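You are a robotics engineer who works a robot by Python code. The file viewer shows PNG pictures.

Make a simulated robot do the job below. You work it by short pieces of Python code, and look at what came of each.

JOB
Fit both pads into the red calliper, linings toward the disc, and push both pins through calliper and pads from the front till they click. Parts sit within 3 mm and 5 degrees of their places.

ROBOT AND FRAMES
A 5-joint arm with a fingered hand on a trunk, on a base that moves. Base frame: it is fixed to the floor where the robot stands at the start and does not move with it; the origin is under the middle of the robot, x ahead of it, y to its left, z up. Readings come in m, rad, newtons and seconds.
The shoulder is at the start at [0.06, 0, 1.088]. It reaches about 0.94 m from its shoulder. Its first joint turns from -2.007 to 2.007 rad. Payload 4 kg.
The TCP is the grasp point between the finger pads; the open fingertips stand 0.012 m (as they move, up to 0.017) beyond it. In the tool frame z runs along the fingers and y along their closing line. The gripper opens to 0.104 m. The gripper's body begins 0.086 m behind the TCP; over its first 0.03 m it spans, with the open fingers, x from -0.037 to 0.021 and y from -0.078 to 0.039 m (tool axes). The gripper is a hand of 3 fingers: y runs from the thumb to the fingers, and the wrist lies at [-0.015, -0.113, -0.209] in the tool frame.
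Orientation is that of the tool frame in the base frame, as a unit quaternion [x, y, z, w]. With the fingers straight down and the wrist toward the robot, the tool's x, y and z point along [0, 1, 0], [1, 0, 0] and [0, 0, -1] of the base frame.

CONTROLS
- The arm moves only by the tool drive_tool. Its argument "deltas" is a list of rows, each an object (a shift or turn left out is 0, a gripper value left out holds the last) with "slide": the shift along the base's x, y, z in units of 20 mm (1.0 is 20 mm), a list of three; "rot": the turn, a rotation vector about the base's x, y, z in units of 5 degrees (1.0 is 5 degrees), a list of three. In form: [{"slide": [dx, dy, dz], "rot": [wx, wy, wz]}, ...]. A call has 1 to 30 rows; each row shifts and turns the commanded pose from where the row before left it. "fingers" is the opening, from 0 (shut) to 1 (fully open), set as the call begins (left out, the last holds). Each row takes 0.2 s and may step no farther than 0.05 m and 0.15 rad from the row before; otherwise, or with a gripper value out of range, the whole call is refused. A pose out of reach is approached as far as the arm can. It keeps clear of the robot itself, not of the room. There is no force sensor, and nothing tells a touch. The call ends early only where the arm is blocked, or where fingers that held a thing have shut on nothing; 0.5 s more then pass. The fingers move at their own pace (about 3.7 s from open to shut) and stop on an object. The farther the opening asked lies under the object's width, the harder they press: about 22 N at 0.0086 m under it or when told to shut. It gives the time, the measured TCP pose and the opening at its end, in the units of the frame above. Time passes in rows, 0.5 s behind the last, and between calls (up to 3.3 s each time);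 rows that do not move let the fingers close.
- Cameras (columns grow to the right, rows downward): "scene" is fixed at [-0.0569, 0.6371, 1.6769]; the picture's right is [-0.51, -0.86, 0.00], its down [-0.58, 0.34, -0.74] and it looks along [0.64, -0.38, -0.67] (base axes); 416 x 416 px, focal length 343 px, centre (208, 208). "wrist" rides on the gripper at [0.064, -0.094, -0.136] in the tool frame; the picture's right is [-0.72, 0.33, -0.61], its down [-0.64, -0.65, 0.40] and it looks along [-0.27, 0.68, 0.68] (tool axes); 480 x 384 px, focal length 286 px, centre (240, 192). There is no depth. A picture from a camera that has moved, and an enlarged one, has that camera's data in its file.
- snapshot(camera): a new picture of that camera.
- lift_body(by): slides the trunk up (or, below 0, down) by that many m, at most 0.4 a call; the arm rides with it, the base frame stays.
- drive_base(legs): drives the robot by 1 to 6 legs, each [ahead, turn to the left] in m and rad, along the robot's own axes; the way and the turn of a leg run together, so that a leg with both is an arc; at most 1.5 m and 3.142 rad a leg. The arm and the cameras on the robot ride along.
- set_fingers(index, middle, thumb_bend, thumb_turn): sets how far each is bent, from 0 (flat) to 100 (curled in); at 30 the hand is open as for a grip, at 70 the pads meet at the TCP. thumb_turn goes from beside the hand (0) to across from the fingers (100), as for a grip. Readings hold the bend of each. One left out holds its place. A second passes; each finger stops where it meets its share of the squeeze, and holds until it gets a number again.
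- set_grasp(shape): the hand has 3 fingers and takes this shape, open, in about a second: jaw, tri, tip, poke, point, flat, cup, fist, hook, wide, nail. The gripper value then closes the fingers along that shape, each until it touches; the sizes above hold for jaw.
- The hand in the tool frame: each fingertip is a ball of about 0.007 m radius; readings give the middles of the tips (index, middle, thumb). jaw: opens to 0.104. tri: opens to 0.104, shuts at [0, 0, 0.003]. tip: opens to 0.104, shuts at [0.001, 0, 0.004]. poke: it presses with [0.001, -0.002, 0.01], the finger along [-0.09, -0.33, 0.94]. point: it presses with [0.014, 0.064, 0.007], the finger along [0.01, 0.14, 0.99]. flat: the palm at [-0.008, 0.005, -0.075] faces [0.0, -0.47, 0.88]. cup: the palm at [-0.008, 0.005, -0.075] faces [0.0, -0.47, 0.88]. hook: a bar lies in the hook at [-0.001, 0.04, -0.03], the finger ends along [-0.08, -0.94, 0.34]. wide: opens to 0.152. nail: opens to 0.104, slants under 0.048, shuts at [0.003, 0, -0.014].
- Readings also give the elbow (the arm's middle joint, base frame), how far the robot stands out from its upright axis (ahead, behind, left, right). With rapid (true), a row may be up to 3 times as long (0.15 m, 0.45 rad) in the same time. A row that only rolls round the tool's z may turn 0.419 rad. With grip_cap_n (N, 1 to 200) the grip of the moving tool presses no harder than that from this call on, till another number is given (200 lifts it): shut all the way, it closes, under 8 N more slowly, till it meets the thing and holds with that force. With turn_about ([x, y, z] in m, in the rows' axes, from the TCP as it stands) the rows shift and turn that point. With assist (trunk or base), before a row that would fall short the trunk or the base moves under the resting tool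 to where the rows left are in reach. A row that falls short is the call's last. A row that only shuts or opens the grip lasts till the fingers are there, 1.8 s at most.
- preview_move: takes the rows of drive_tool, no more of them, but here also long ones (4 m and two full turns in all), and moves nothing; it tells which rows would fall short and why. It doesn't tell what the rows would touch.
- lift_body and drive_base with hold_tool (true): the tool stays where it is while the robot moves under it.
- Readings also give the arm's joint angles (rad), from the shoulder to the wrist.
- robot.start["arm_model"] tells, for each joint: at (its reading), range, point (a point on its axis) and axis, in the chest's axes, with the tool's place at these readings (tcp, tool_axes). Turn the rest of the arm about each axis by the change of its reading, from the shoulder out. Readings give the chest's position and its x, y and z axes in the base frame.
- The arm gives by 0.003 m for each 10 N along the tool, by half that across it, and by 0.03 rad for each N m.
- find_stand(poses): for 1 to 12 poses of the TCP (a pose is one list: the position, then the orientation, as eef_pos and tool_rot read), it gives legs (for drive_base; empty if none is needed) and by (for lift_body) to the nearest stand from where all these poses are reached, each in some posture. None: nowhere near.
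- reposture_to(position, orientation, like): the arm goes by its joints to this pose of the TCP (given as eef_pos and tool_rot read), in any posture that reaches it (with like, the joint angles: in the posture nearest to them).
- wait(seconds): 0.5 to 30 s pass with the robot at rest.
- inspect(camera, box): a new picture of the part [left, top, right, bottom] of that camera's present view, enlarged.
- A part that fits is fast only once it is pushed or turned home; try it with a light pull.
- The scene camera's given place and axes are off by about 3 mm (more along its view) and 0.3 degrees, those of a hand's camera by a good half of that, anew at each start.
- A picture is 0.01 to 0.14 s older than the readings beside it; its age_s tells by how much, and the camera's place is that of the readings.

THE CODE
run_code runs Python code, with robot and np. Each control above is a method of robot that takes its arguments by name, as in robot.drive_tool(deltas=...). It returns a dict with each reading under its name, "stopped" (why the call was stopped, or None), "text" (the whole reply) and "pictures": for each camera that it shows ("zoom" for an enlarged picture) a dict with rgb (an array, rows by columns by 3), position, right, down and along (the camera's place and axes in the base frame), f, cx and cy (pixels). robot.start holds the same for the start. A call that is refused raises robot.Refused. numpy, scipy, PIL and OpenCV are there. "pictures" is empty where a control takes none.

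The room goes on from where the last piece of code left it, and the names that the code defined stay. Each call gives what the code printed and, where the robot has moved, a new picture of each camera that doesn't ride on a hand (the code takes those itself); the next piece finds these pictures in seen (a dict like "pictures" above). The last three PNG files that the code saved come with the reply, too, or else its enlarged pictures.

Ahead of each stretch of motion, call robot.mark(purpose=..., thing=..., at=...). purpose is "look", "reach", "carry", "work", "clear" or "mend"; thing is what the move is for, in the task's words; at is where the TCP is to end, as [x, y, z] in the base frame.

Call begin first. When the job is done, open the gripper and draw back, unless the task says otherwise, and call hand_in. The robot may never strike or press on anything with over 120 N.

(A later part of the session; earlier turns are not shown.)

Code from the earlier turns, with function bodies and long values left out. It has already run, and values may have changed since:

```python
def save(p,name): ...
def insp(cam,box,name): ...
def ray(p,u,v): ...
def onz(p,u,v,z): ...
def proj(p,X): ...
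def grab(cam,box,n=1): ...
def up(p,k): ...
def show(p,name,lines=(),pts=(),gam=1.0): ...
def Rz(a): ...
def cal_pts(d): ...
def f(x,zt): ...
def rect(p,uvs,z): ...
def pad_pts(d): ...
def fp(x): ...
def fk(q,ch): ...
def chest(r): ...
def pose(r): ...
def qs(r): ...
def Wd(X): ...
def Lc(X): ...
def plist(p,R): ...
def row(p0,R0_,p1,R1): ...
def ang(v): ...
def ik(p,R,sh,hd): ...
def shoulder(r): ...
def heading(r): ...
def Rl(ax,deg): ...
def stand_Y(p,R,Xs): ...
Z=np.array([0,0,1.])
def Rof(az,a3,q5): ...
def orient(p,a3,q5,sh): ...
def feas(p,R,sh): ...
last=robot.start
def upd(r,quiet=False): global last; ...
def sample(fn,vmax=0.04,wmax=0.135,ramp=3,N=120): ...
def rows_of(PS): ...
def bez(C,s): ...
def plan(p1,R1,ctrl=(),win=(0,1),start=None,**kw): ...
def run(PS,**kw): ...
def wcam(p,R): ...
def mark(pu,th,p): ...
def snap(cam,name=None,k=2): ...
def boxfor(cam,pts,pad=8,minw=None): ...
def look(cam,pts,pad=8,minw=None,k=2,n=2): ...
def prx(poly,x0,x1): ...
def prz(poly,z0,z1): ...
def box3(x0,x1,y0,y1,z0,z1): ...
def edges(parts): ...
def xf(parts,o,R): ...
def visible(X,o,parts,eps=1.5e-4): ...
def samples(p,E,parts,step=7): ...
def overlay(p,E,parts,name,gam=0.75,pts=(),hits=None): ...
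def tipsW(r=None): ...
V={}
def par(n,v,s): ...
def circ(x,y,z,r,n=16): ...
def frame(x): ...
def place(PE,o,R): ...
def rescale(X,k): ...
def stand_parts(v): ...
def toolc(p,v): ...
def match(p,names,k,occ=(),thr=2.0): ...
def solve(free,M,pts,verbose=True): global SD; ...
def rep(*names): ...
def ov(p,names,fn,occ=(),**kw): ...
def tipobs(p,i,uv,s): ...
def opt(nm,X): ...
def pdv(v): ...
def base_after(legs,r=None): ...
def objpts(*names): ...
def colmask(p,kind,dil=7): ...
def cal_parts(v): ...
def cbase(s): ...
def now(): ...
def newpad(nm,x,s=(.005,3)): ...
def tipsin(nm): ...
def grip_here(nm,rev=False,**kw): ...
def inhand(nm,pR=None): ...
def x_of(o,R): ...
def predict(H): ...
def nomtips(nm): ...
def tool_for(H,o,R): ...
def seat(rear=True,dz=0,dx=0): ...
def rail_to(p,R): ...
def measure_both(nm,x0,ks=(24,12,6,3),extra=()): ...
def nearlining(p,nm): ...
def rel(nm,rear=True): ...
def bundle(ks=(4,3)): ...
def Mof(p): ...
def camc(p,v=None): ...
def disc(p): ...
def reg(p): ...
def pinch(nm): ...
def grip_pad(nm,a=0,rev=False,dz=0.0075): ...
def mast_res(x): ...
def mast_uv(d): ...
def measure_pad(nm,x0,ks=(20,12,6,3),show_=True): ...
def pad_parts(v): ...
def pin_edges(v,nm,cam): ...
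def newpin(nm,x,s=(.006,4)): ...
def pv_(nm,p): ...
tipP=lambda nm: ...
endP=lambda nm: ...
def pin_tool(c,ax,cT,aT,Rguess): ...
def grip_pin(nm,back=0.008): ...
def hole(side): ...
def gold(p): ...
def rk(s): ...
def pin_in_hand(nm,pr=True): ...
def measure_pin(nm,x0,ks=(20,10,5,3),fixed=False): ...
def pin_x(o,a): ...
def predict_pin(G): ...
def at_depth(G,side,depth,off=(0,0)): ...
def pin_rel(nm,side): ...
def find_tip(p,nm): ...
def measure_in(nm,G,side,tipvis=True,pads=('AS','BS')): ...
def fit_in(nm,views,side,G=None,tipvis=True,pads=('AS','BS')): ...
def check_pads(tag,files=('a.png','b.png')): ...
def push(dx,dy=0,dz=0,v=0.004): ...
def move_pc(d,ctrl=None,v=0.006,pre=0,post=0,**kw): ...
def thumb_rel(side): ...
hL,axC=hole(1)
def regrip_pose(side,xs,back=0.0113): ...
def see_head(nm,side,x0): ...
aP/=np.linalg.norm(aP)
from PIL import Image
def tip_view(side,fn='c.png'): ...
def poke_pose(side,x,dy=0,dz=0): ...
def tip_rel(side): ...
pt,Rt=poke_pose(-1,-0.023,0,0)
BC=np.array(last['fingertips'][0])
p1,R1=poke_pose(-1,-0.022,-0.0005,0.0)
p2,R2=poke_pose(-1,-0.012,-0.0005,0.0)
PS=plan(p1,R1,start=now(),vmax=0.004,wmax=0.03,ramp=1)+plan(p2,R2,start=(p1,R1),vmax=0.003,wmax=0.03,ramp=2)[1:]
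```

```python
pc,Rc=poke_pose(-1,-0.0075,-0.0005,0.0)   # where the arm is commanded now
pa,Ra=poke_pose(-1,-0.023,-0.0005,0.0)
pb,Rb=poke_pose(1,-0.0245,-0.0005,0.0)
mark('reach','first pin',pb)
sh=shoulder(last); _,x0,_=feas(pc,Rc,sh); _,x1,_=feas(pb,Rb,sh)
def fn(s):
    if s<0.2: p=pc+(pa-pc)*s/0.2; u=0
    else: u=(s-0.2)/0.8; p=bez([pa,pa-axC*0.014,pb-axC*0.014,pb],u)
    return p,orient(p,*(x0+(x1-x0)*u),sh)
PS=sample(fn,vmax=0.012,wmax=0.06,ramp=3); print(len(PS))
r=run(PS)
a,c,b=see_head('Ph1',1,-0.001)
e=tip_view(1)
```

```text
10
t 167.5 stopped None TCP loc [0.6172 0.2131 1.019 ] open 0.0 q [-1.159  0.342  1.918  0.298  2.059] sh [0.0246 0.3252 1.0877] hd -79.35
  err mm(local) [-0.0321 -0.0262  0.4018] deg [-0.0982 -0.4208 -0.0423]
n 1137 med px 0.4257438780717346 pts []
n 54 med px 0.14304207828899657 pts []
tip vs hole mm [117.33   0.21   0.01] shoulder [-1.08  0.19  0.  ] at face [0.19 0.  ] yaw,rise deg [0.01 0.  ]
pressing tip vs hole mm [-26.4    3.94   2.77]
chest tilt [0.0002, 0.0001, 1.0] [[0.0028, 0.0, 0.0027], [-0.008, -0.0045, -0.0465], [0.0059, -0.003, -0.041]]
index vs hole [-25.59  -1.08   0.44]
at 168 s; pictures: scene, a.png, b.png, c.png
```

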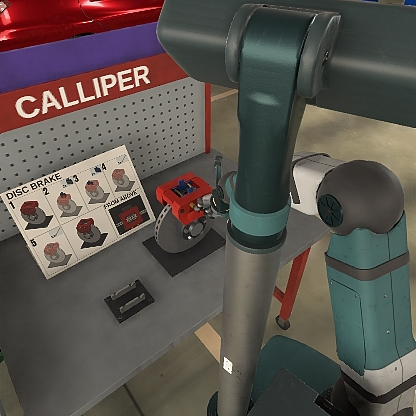

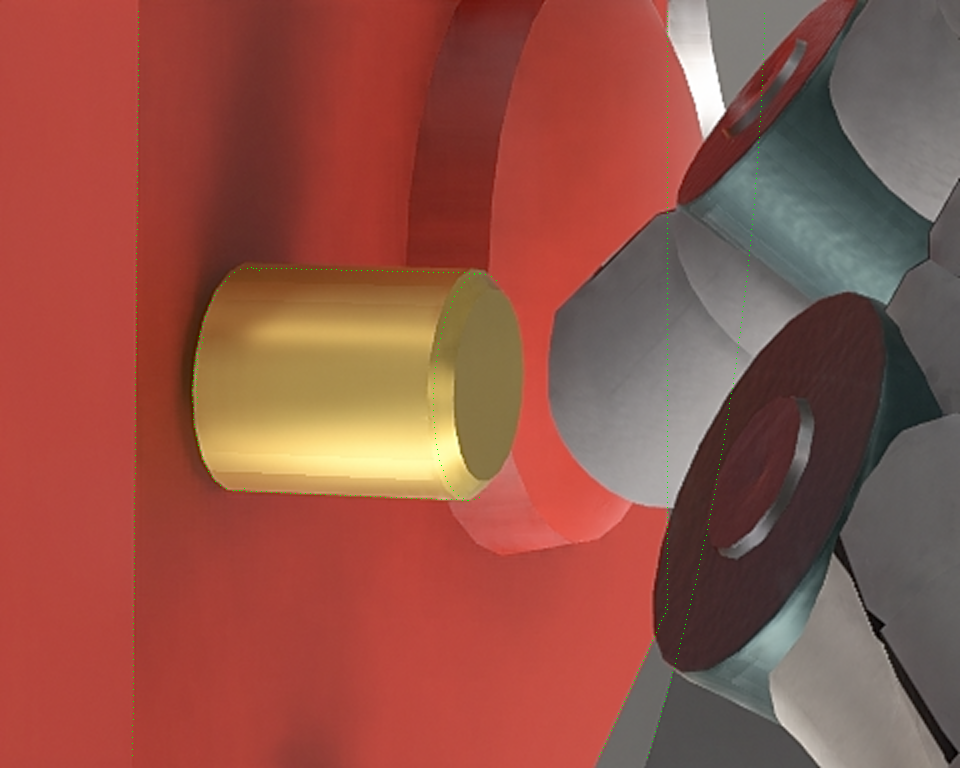

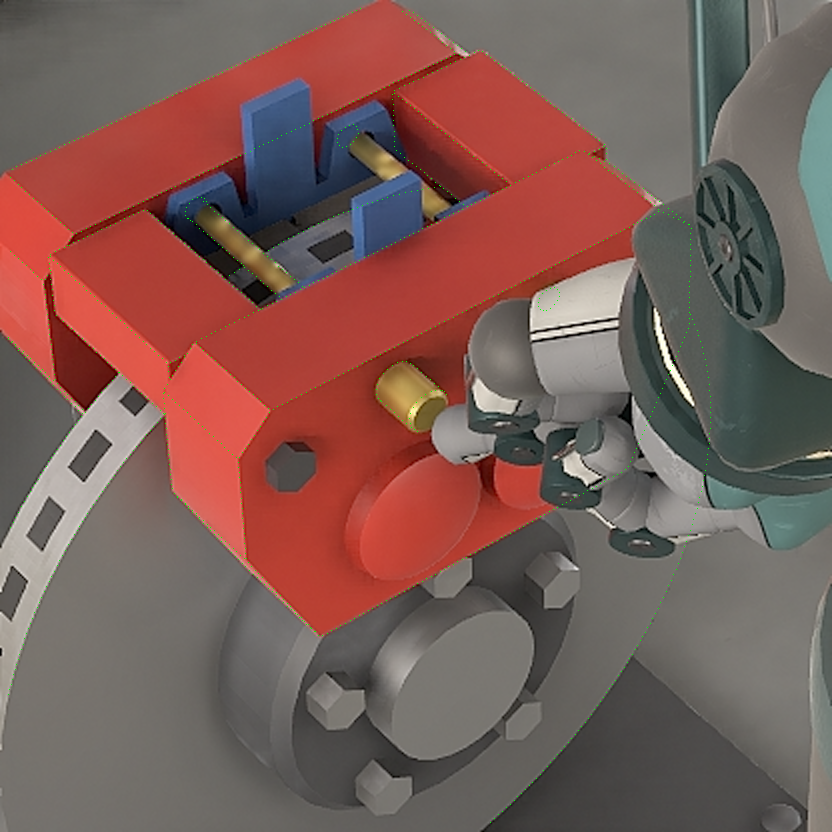

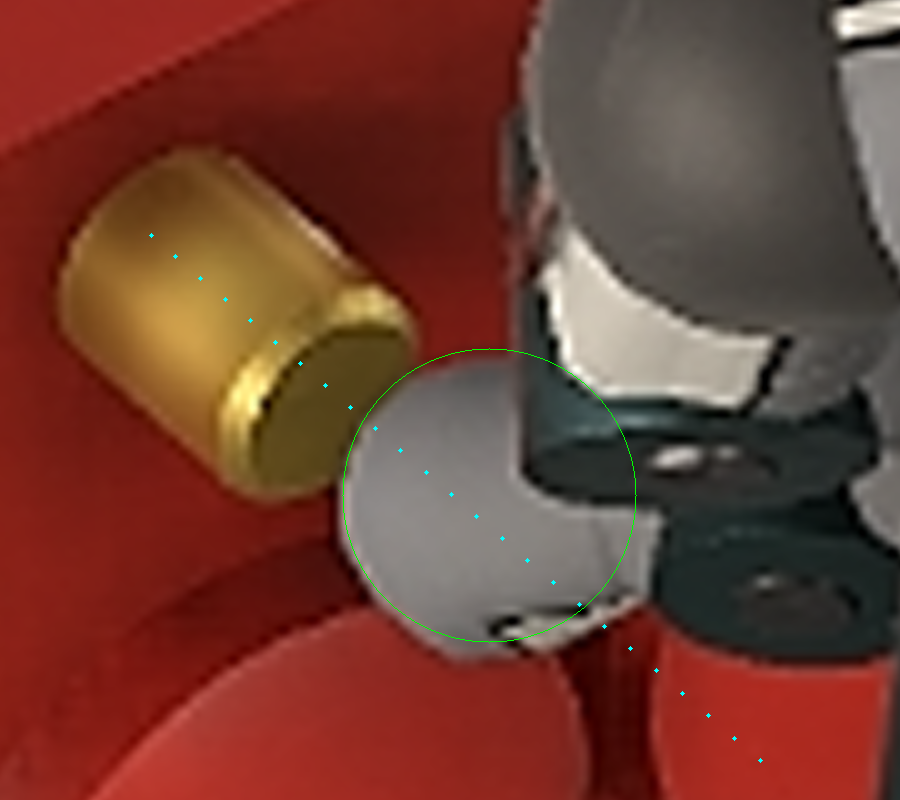

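```python
BC=np.array(last['fingertips'][0])
mark('work','first pin',poke_pose(1,-0.021)[0])
p2,R2=poke_pose(1,-0.008,-0.0007,0.0)
r=run(plan(p2,R2,start=now(),vmax=0.003,wmax=0.03,ramp=2))
a,c,b=see_head('Ph2',1,0.0)
e=tip_view(1)
```

```text
plan rows 7 orientation miss deg(local) [ 0. -0. -0.] joint margin [0.7913 0.6571 0.6516 1.6719 0.9354] Dmax 0.479
t 169.2 stopped None TCP loc [0.6226 0.2125 1.0191] open 0.0 q [-1.162  0.372  1.869  0.339  2.065] sh [0.022  0.3254 1.0886] hd -79.35
  err mm(local) [-11.5148  -0.0338   0.3532] deg [ 0.1166  0.6952 -0.0175]
n 1181 med px 0.446052644561043 pts []
n 49 med px 0.27035685121219233 pts []
tip vs hole mm [118.21  -0.07   0.  ] shoulder [-0.2  -0.17 -0.01] at face [-0.17 -0.01] yaw,rise deg [0.05 0.  ]
pressing tip vs hole mm [-20.45   4.08   1.74]
chest tilt [-0.0029, -0.0004, 1.0] [[0.0022, -0.0008, 0.0017], [-0.008, -0.0045, -0.0465], [0.006, -0.004, -0.041]]
index vs hole [-20.7   -0.36   0.17]
at 169 s; pictures: scene, a.png, b.png, c.png
```

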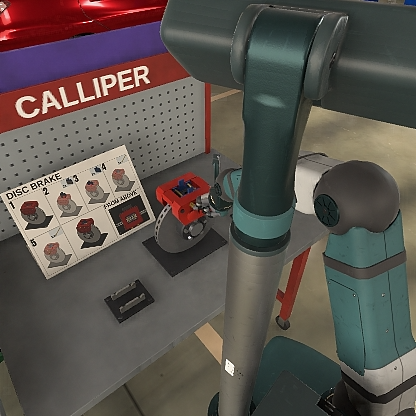

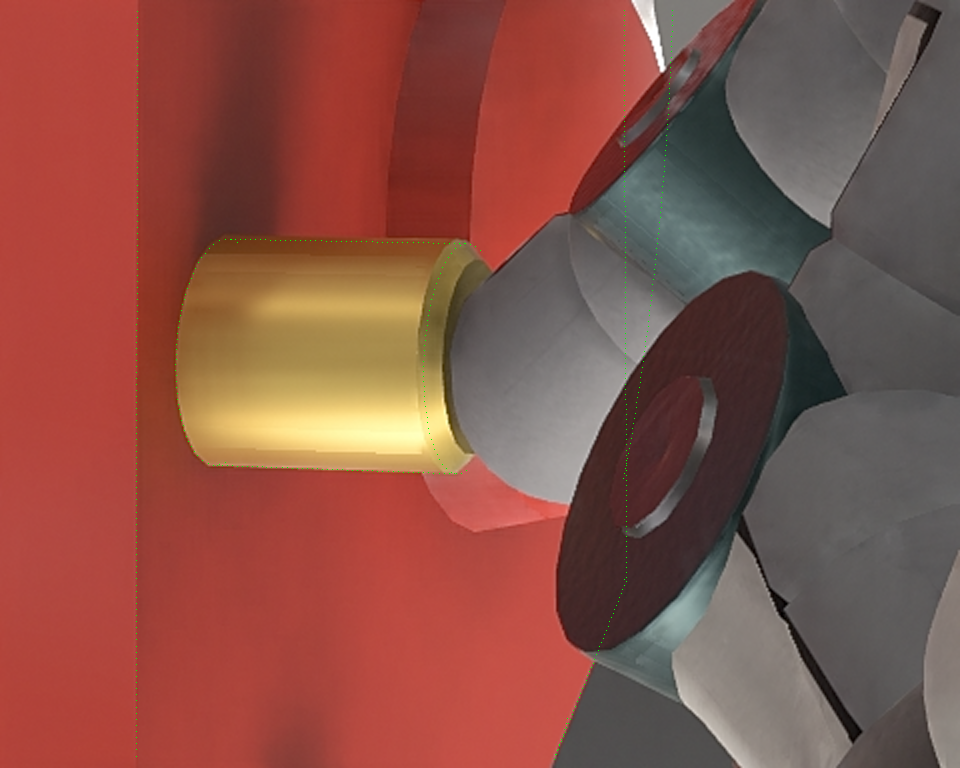

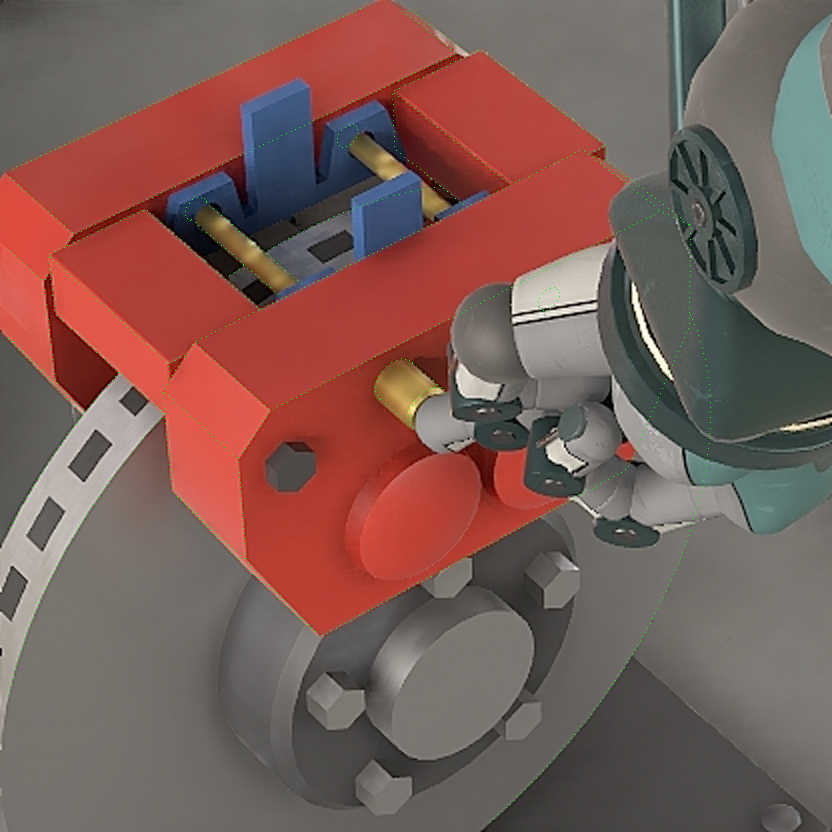

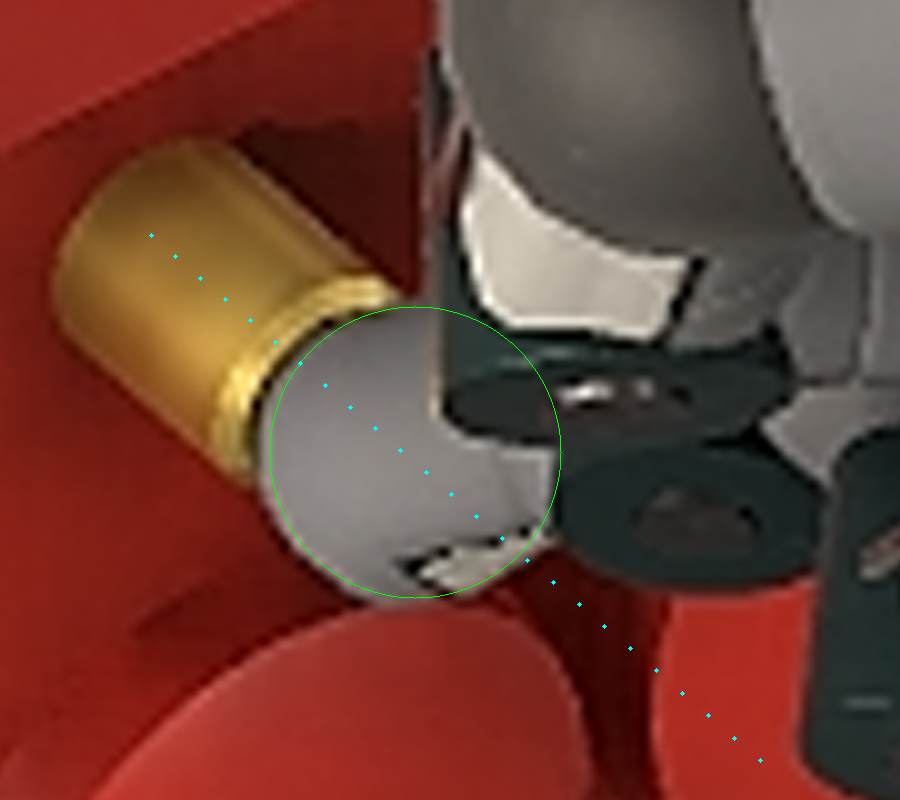

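```python
try:
    check_pads('Y',('d.png','e.png'))
except Exception as ex: print('pad check',ex)
pc,Rc=p2,R2
pe=pc-axC*0.115+Z*0.05
mark('clear','first pin',pe)
PS=plan(pe,Rc,ctrl=[pc-axC*0.05,pc-axC*0.07],start=(pc,Rc),vmax=0.025,wmax=0.1,ramp=3)
r=run(PS)
r=upd(robot.set_grasp(shape='jaw'))
print(last['opening'],last['fingertips'])
snap('wrist','c.png')
```

```text
n 622 med px 0.3556765206033522 pts []
pad vs seat mm [ 0.01 -0.57  0.08] deg [ 0.    0.12 -0.62]
pad vs seat mm [-0.82 -0.03  0.06] deg [0.04 0.12 0.01]
plan rows 8 orientation miss deg(local) [-1.2811  0.3592 -0.9248] joint margin [0.7908 0.3423 0.4005 1.6335 0.9349] Dmax 0.482
t 171.3 stopped None TCP loc [0.5199 0.2126 1.0691] open 0.0 q [-1.115  0.021  2.171  0.377  2.025] sh [0.0245 0.3254 1.0883] hd -79.35
  err mm(local) [0.827  0.365  0.3533] deg [0.0498 0.1567 0.0676]
t 172.2 stopped None TCP loc [0.52   0.2127 1.0689] open 0.0956 q [-1.115  0.021  2.169  0.377  2.025] sh [0.0245 0.3253 1.0883] hd -79.35
0.0956 [[0.0062, 0.0561, 0.0033], [-0.011, 0.0549, 0.0043], [-0.0006, -0.0561, 0.0038]]
at 172 s; pictures: scene, d.png, e.png, c.png
```

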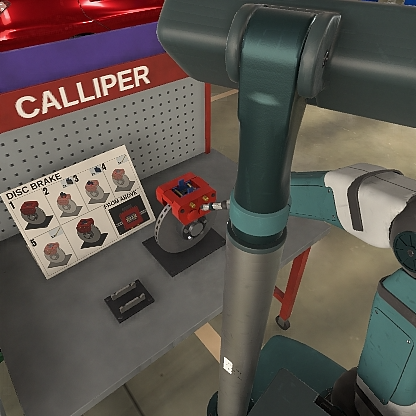

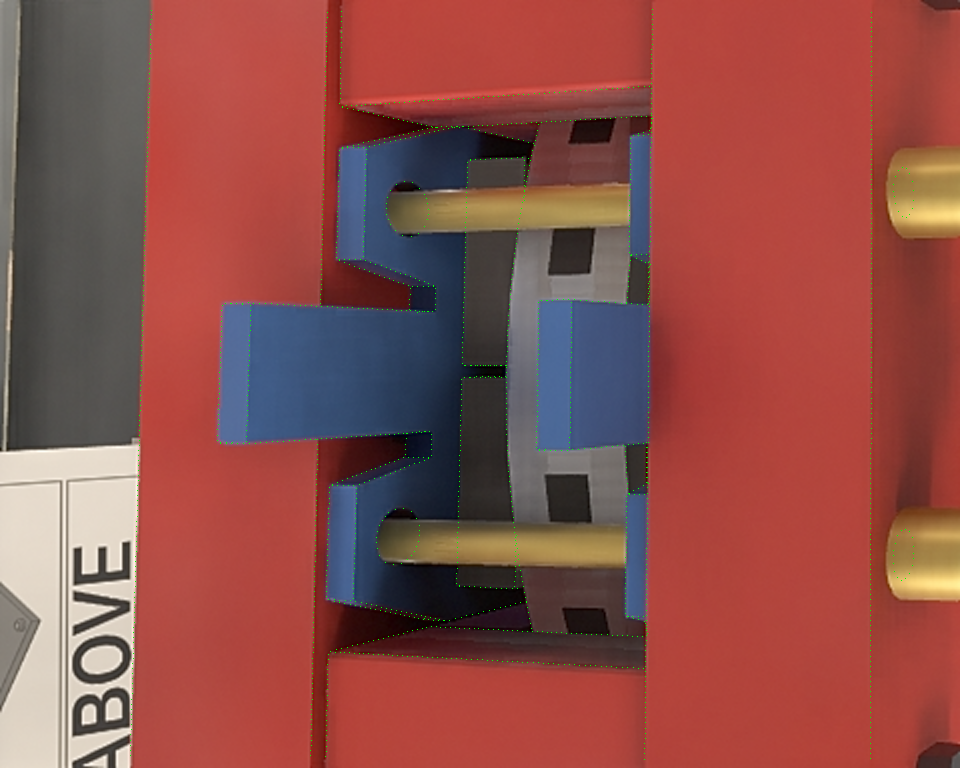

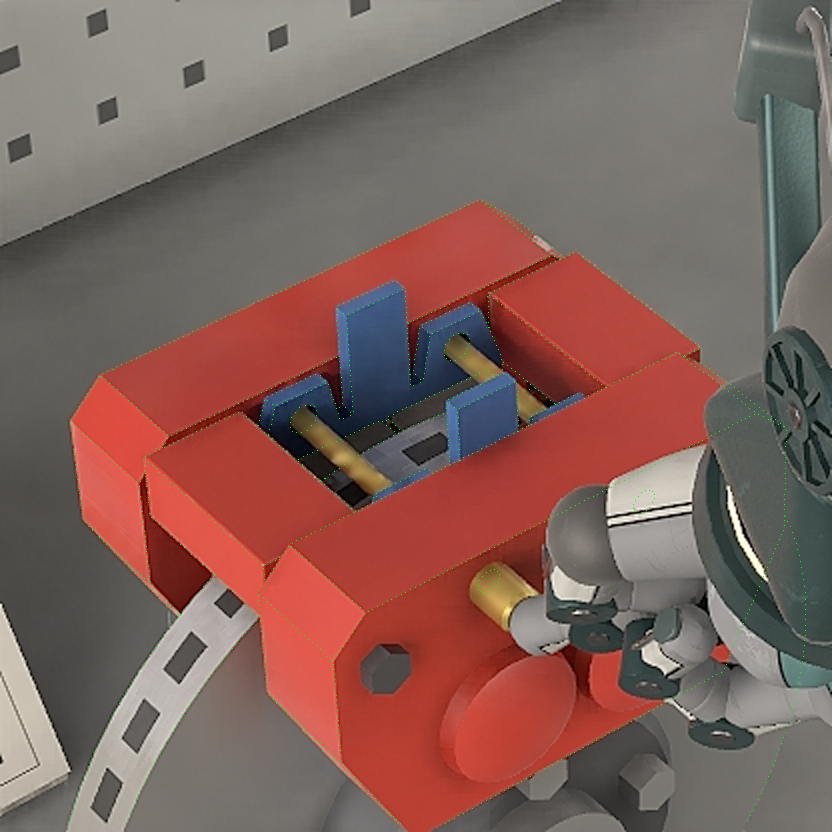

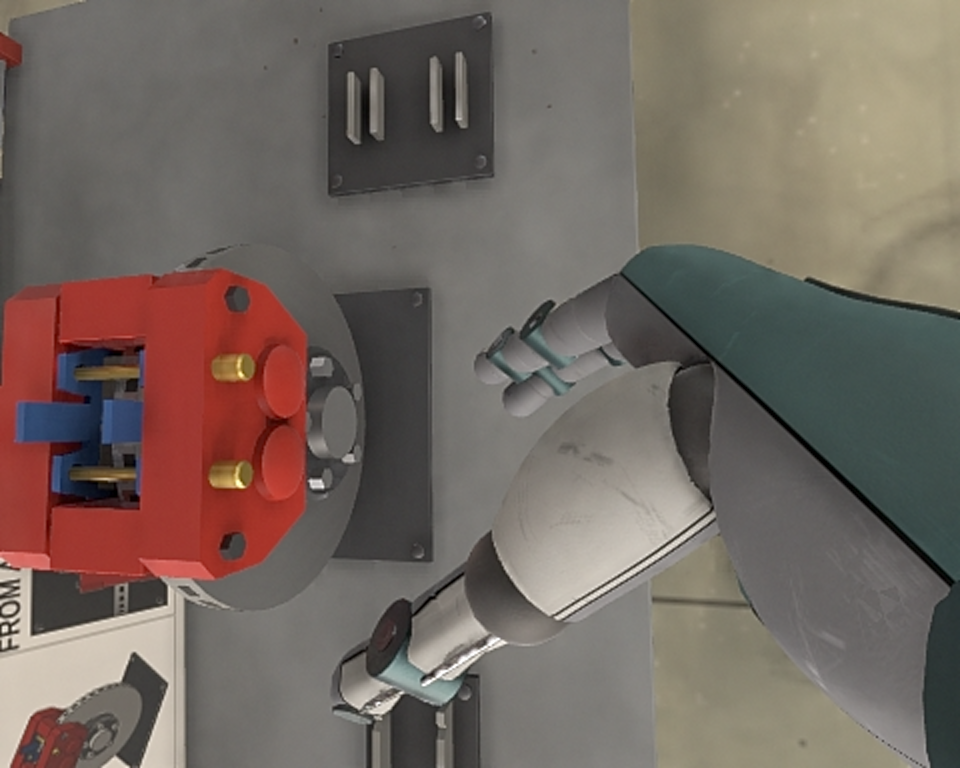

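```python
for s,nm in ((1,'Pf'),(-1,'Qf')):
    try: see_head(nm,s,0.0)
    except Exception as ex: print(ex)
p_,R_=now()
print([np.round(frame(V['C'])[1].T@(p_+R_@np.array(t)-hole(1)[0])*1000) for t in last['fingertips']], np.round(frame(V['C'])[1].T@(p_+R_@np.array([0.064,-0.094,-0.136])-hole(1)[0])*1000))
def zs(cam,box,fn):
    z=robot.inspect(camera=cam,box=box)['pictures']['zoom']; Image.fromarray(np.asarray(z['rgb']).astype(np.uint8)).resize((z['rgb'].shape[1]*2,z['rgb'].shape[0]*2),Image.LANCZOS).save(fn)
zs('scene',[0,135,160,295],'f.png'); zs('scene',[95,185,160,250],'g.png'); zs('scene',[150,160,225,235],'h.png')
```

```text
n 1188 med px 0.41388824702191673 pts []
n 32 med px 0.2809713328644267 pts []
tip vs hole mm [118.1    0.03  -0.  ] shoulder [-0.3 -0.  -0. ] at face [-0. -0.] yaw,rise deg [0.01 0.  ]
pressing tip vs hole mm [-122.57    4.7    52.73]
chest tilt [0.0001, 0.0001, 1.0] [[0.0062, 0.0561, 0.0033], [-0.011, 0.0549, 0.0043], [-0.0006, -0.0561, 0.0038]]
n 1195 med px 0.4266038787658991 pts []
n 33 med px 0.310900345389559 pts []
tip vs hole mm [118.04   0.3   -0.  ] shoulder [-0.36  0.3  -0.  ] at face [ 0.3 -0. ] yaw,rise deg [ 0. -0.]
pressing tip vs hole mm [-122.52   52.63   52.59]
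chest tilt [0.0001, 0.0001, 1.0] [[0.0062, 0.0561, 0.0033], [-0.011, 0.0549, 0.0043], [-0.0006, -0.0561, 0.0038]]
[array([-128.,  -42.,   13.]), array([-138.,  -30.,    5.]), array([-114.,   41.,   87.])] [-177.  -21.  219.]
at 173 s; pictures: f.png, g.png, h.png
```

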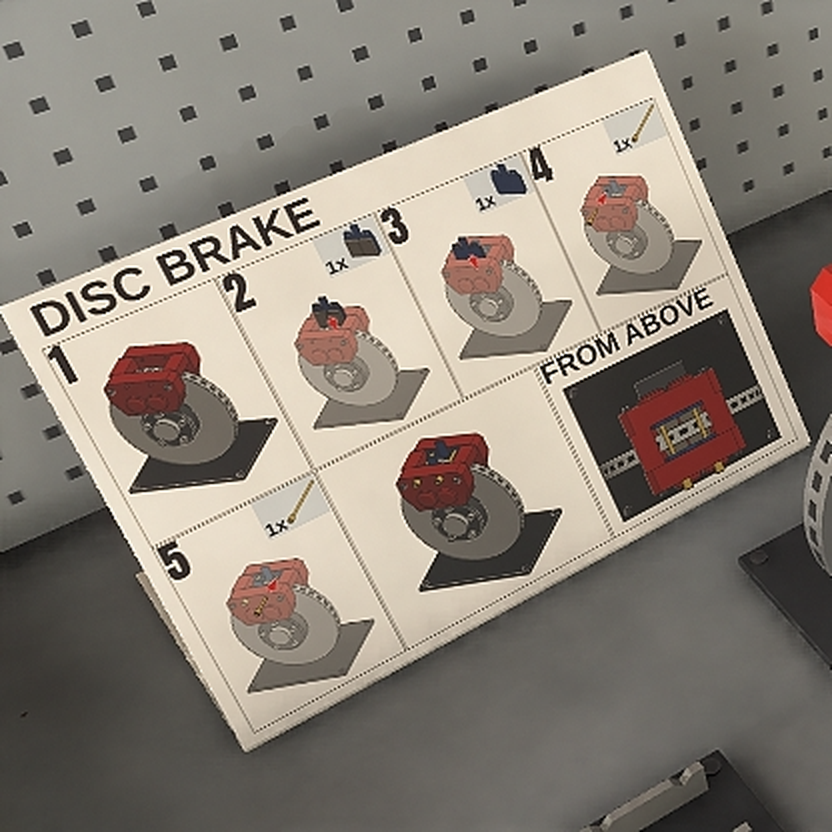

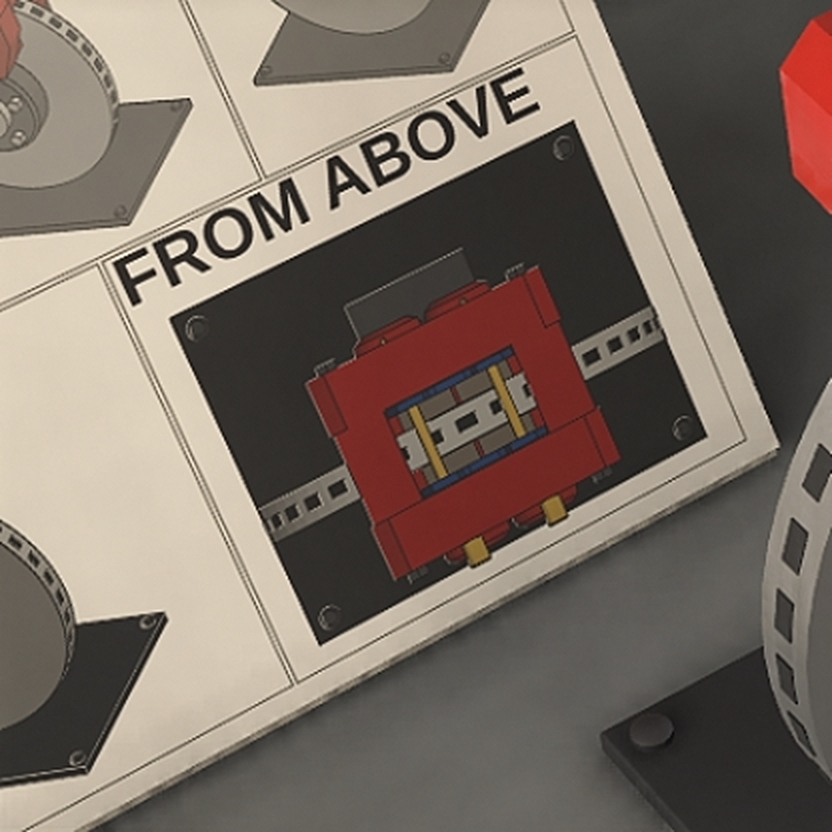

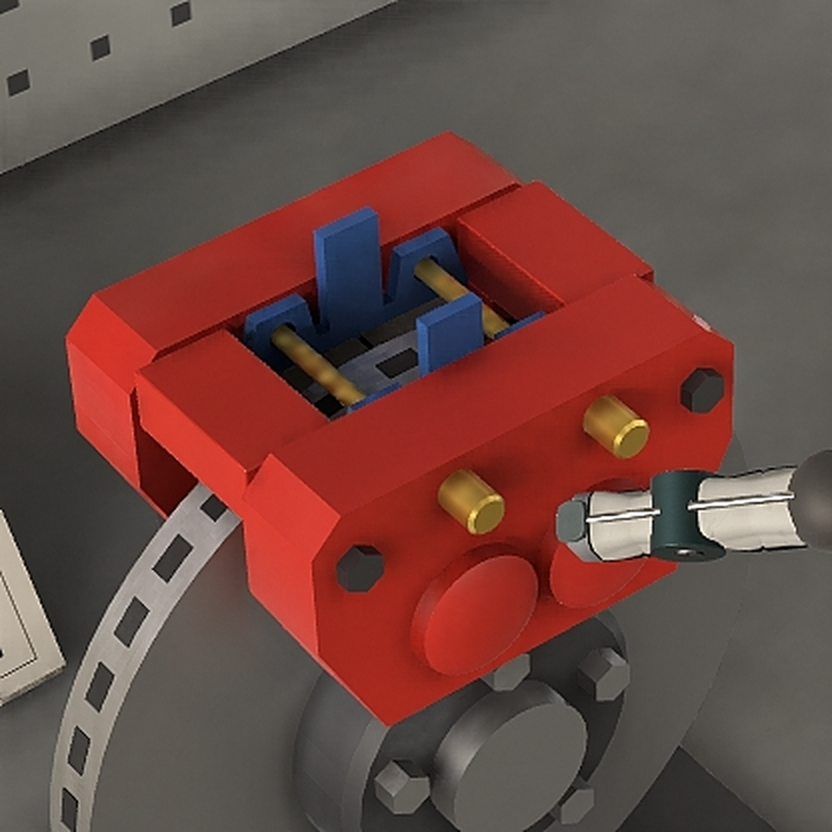

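Request:
hand_in()

```text
Handed in.
```

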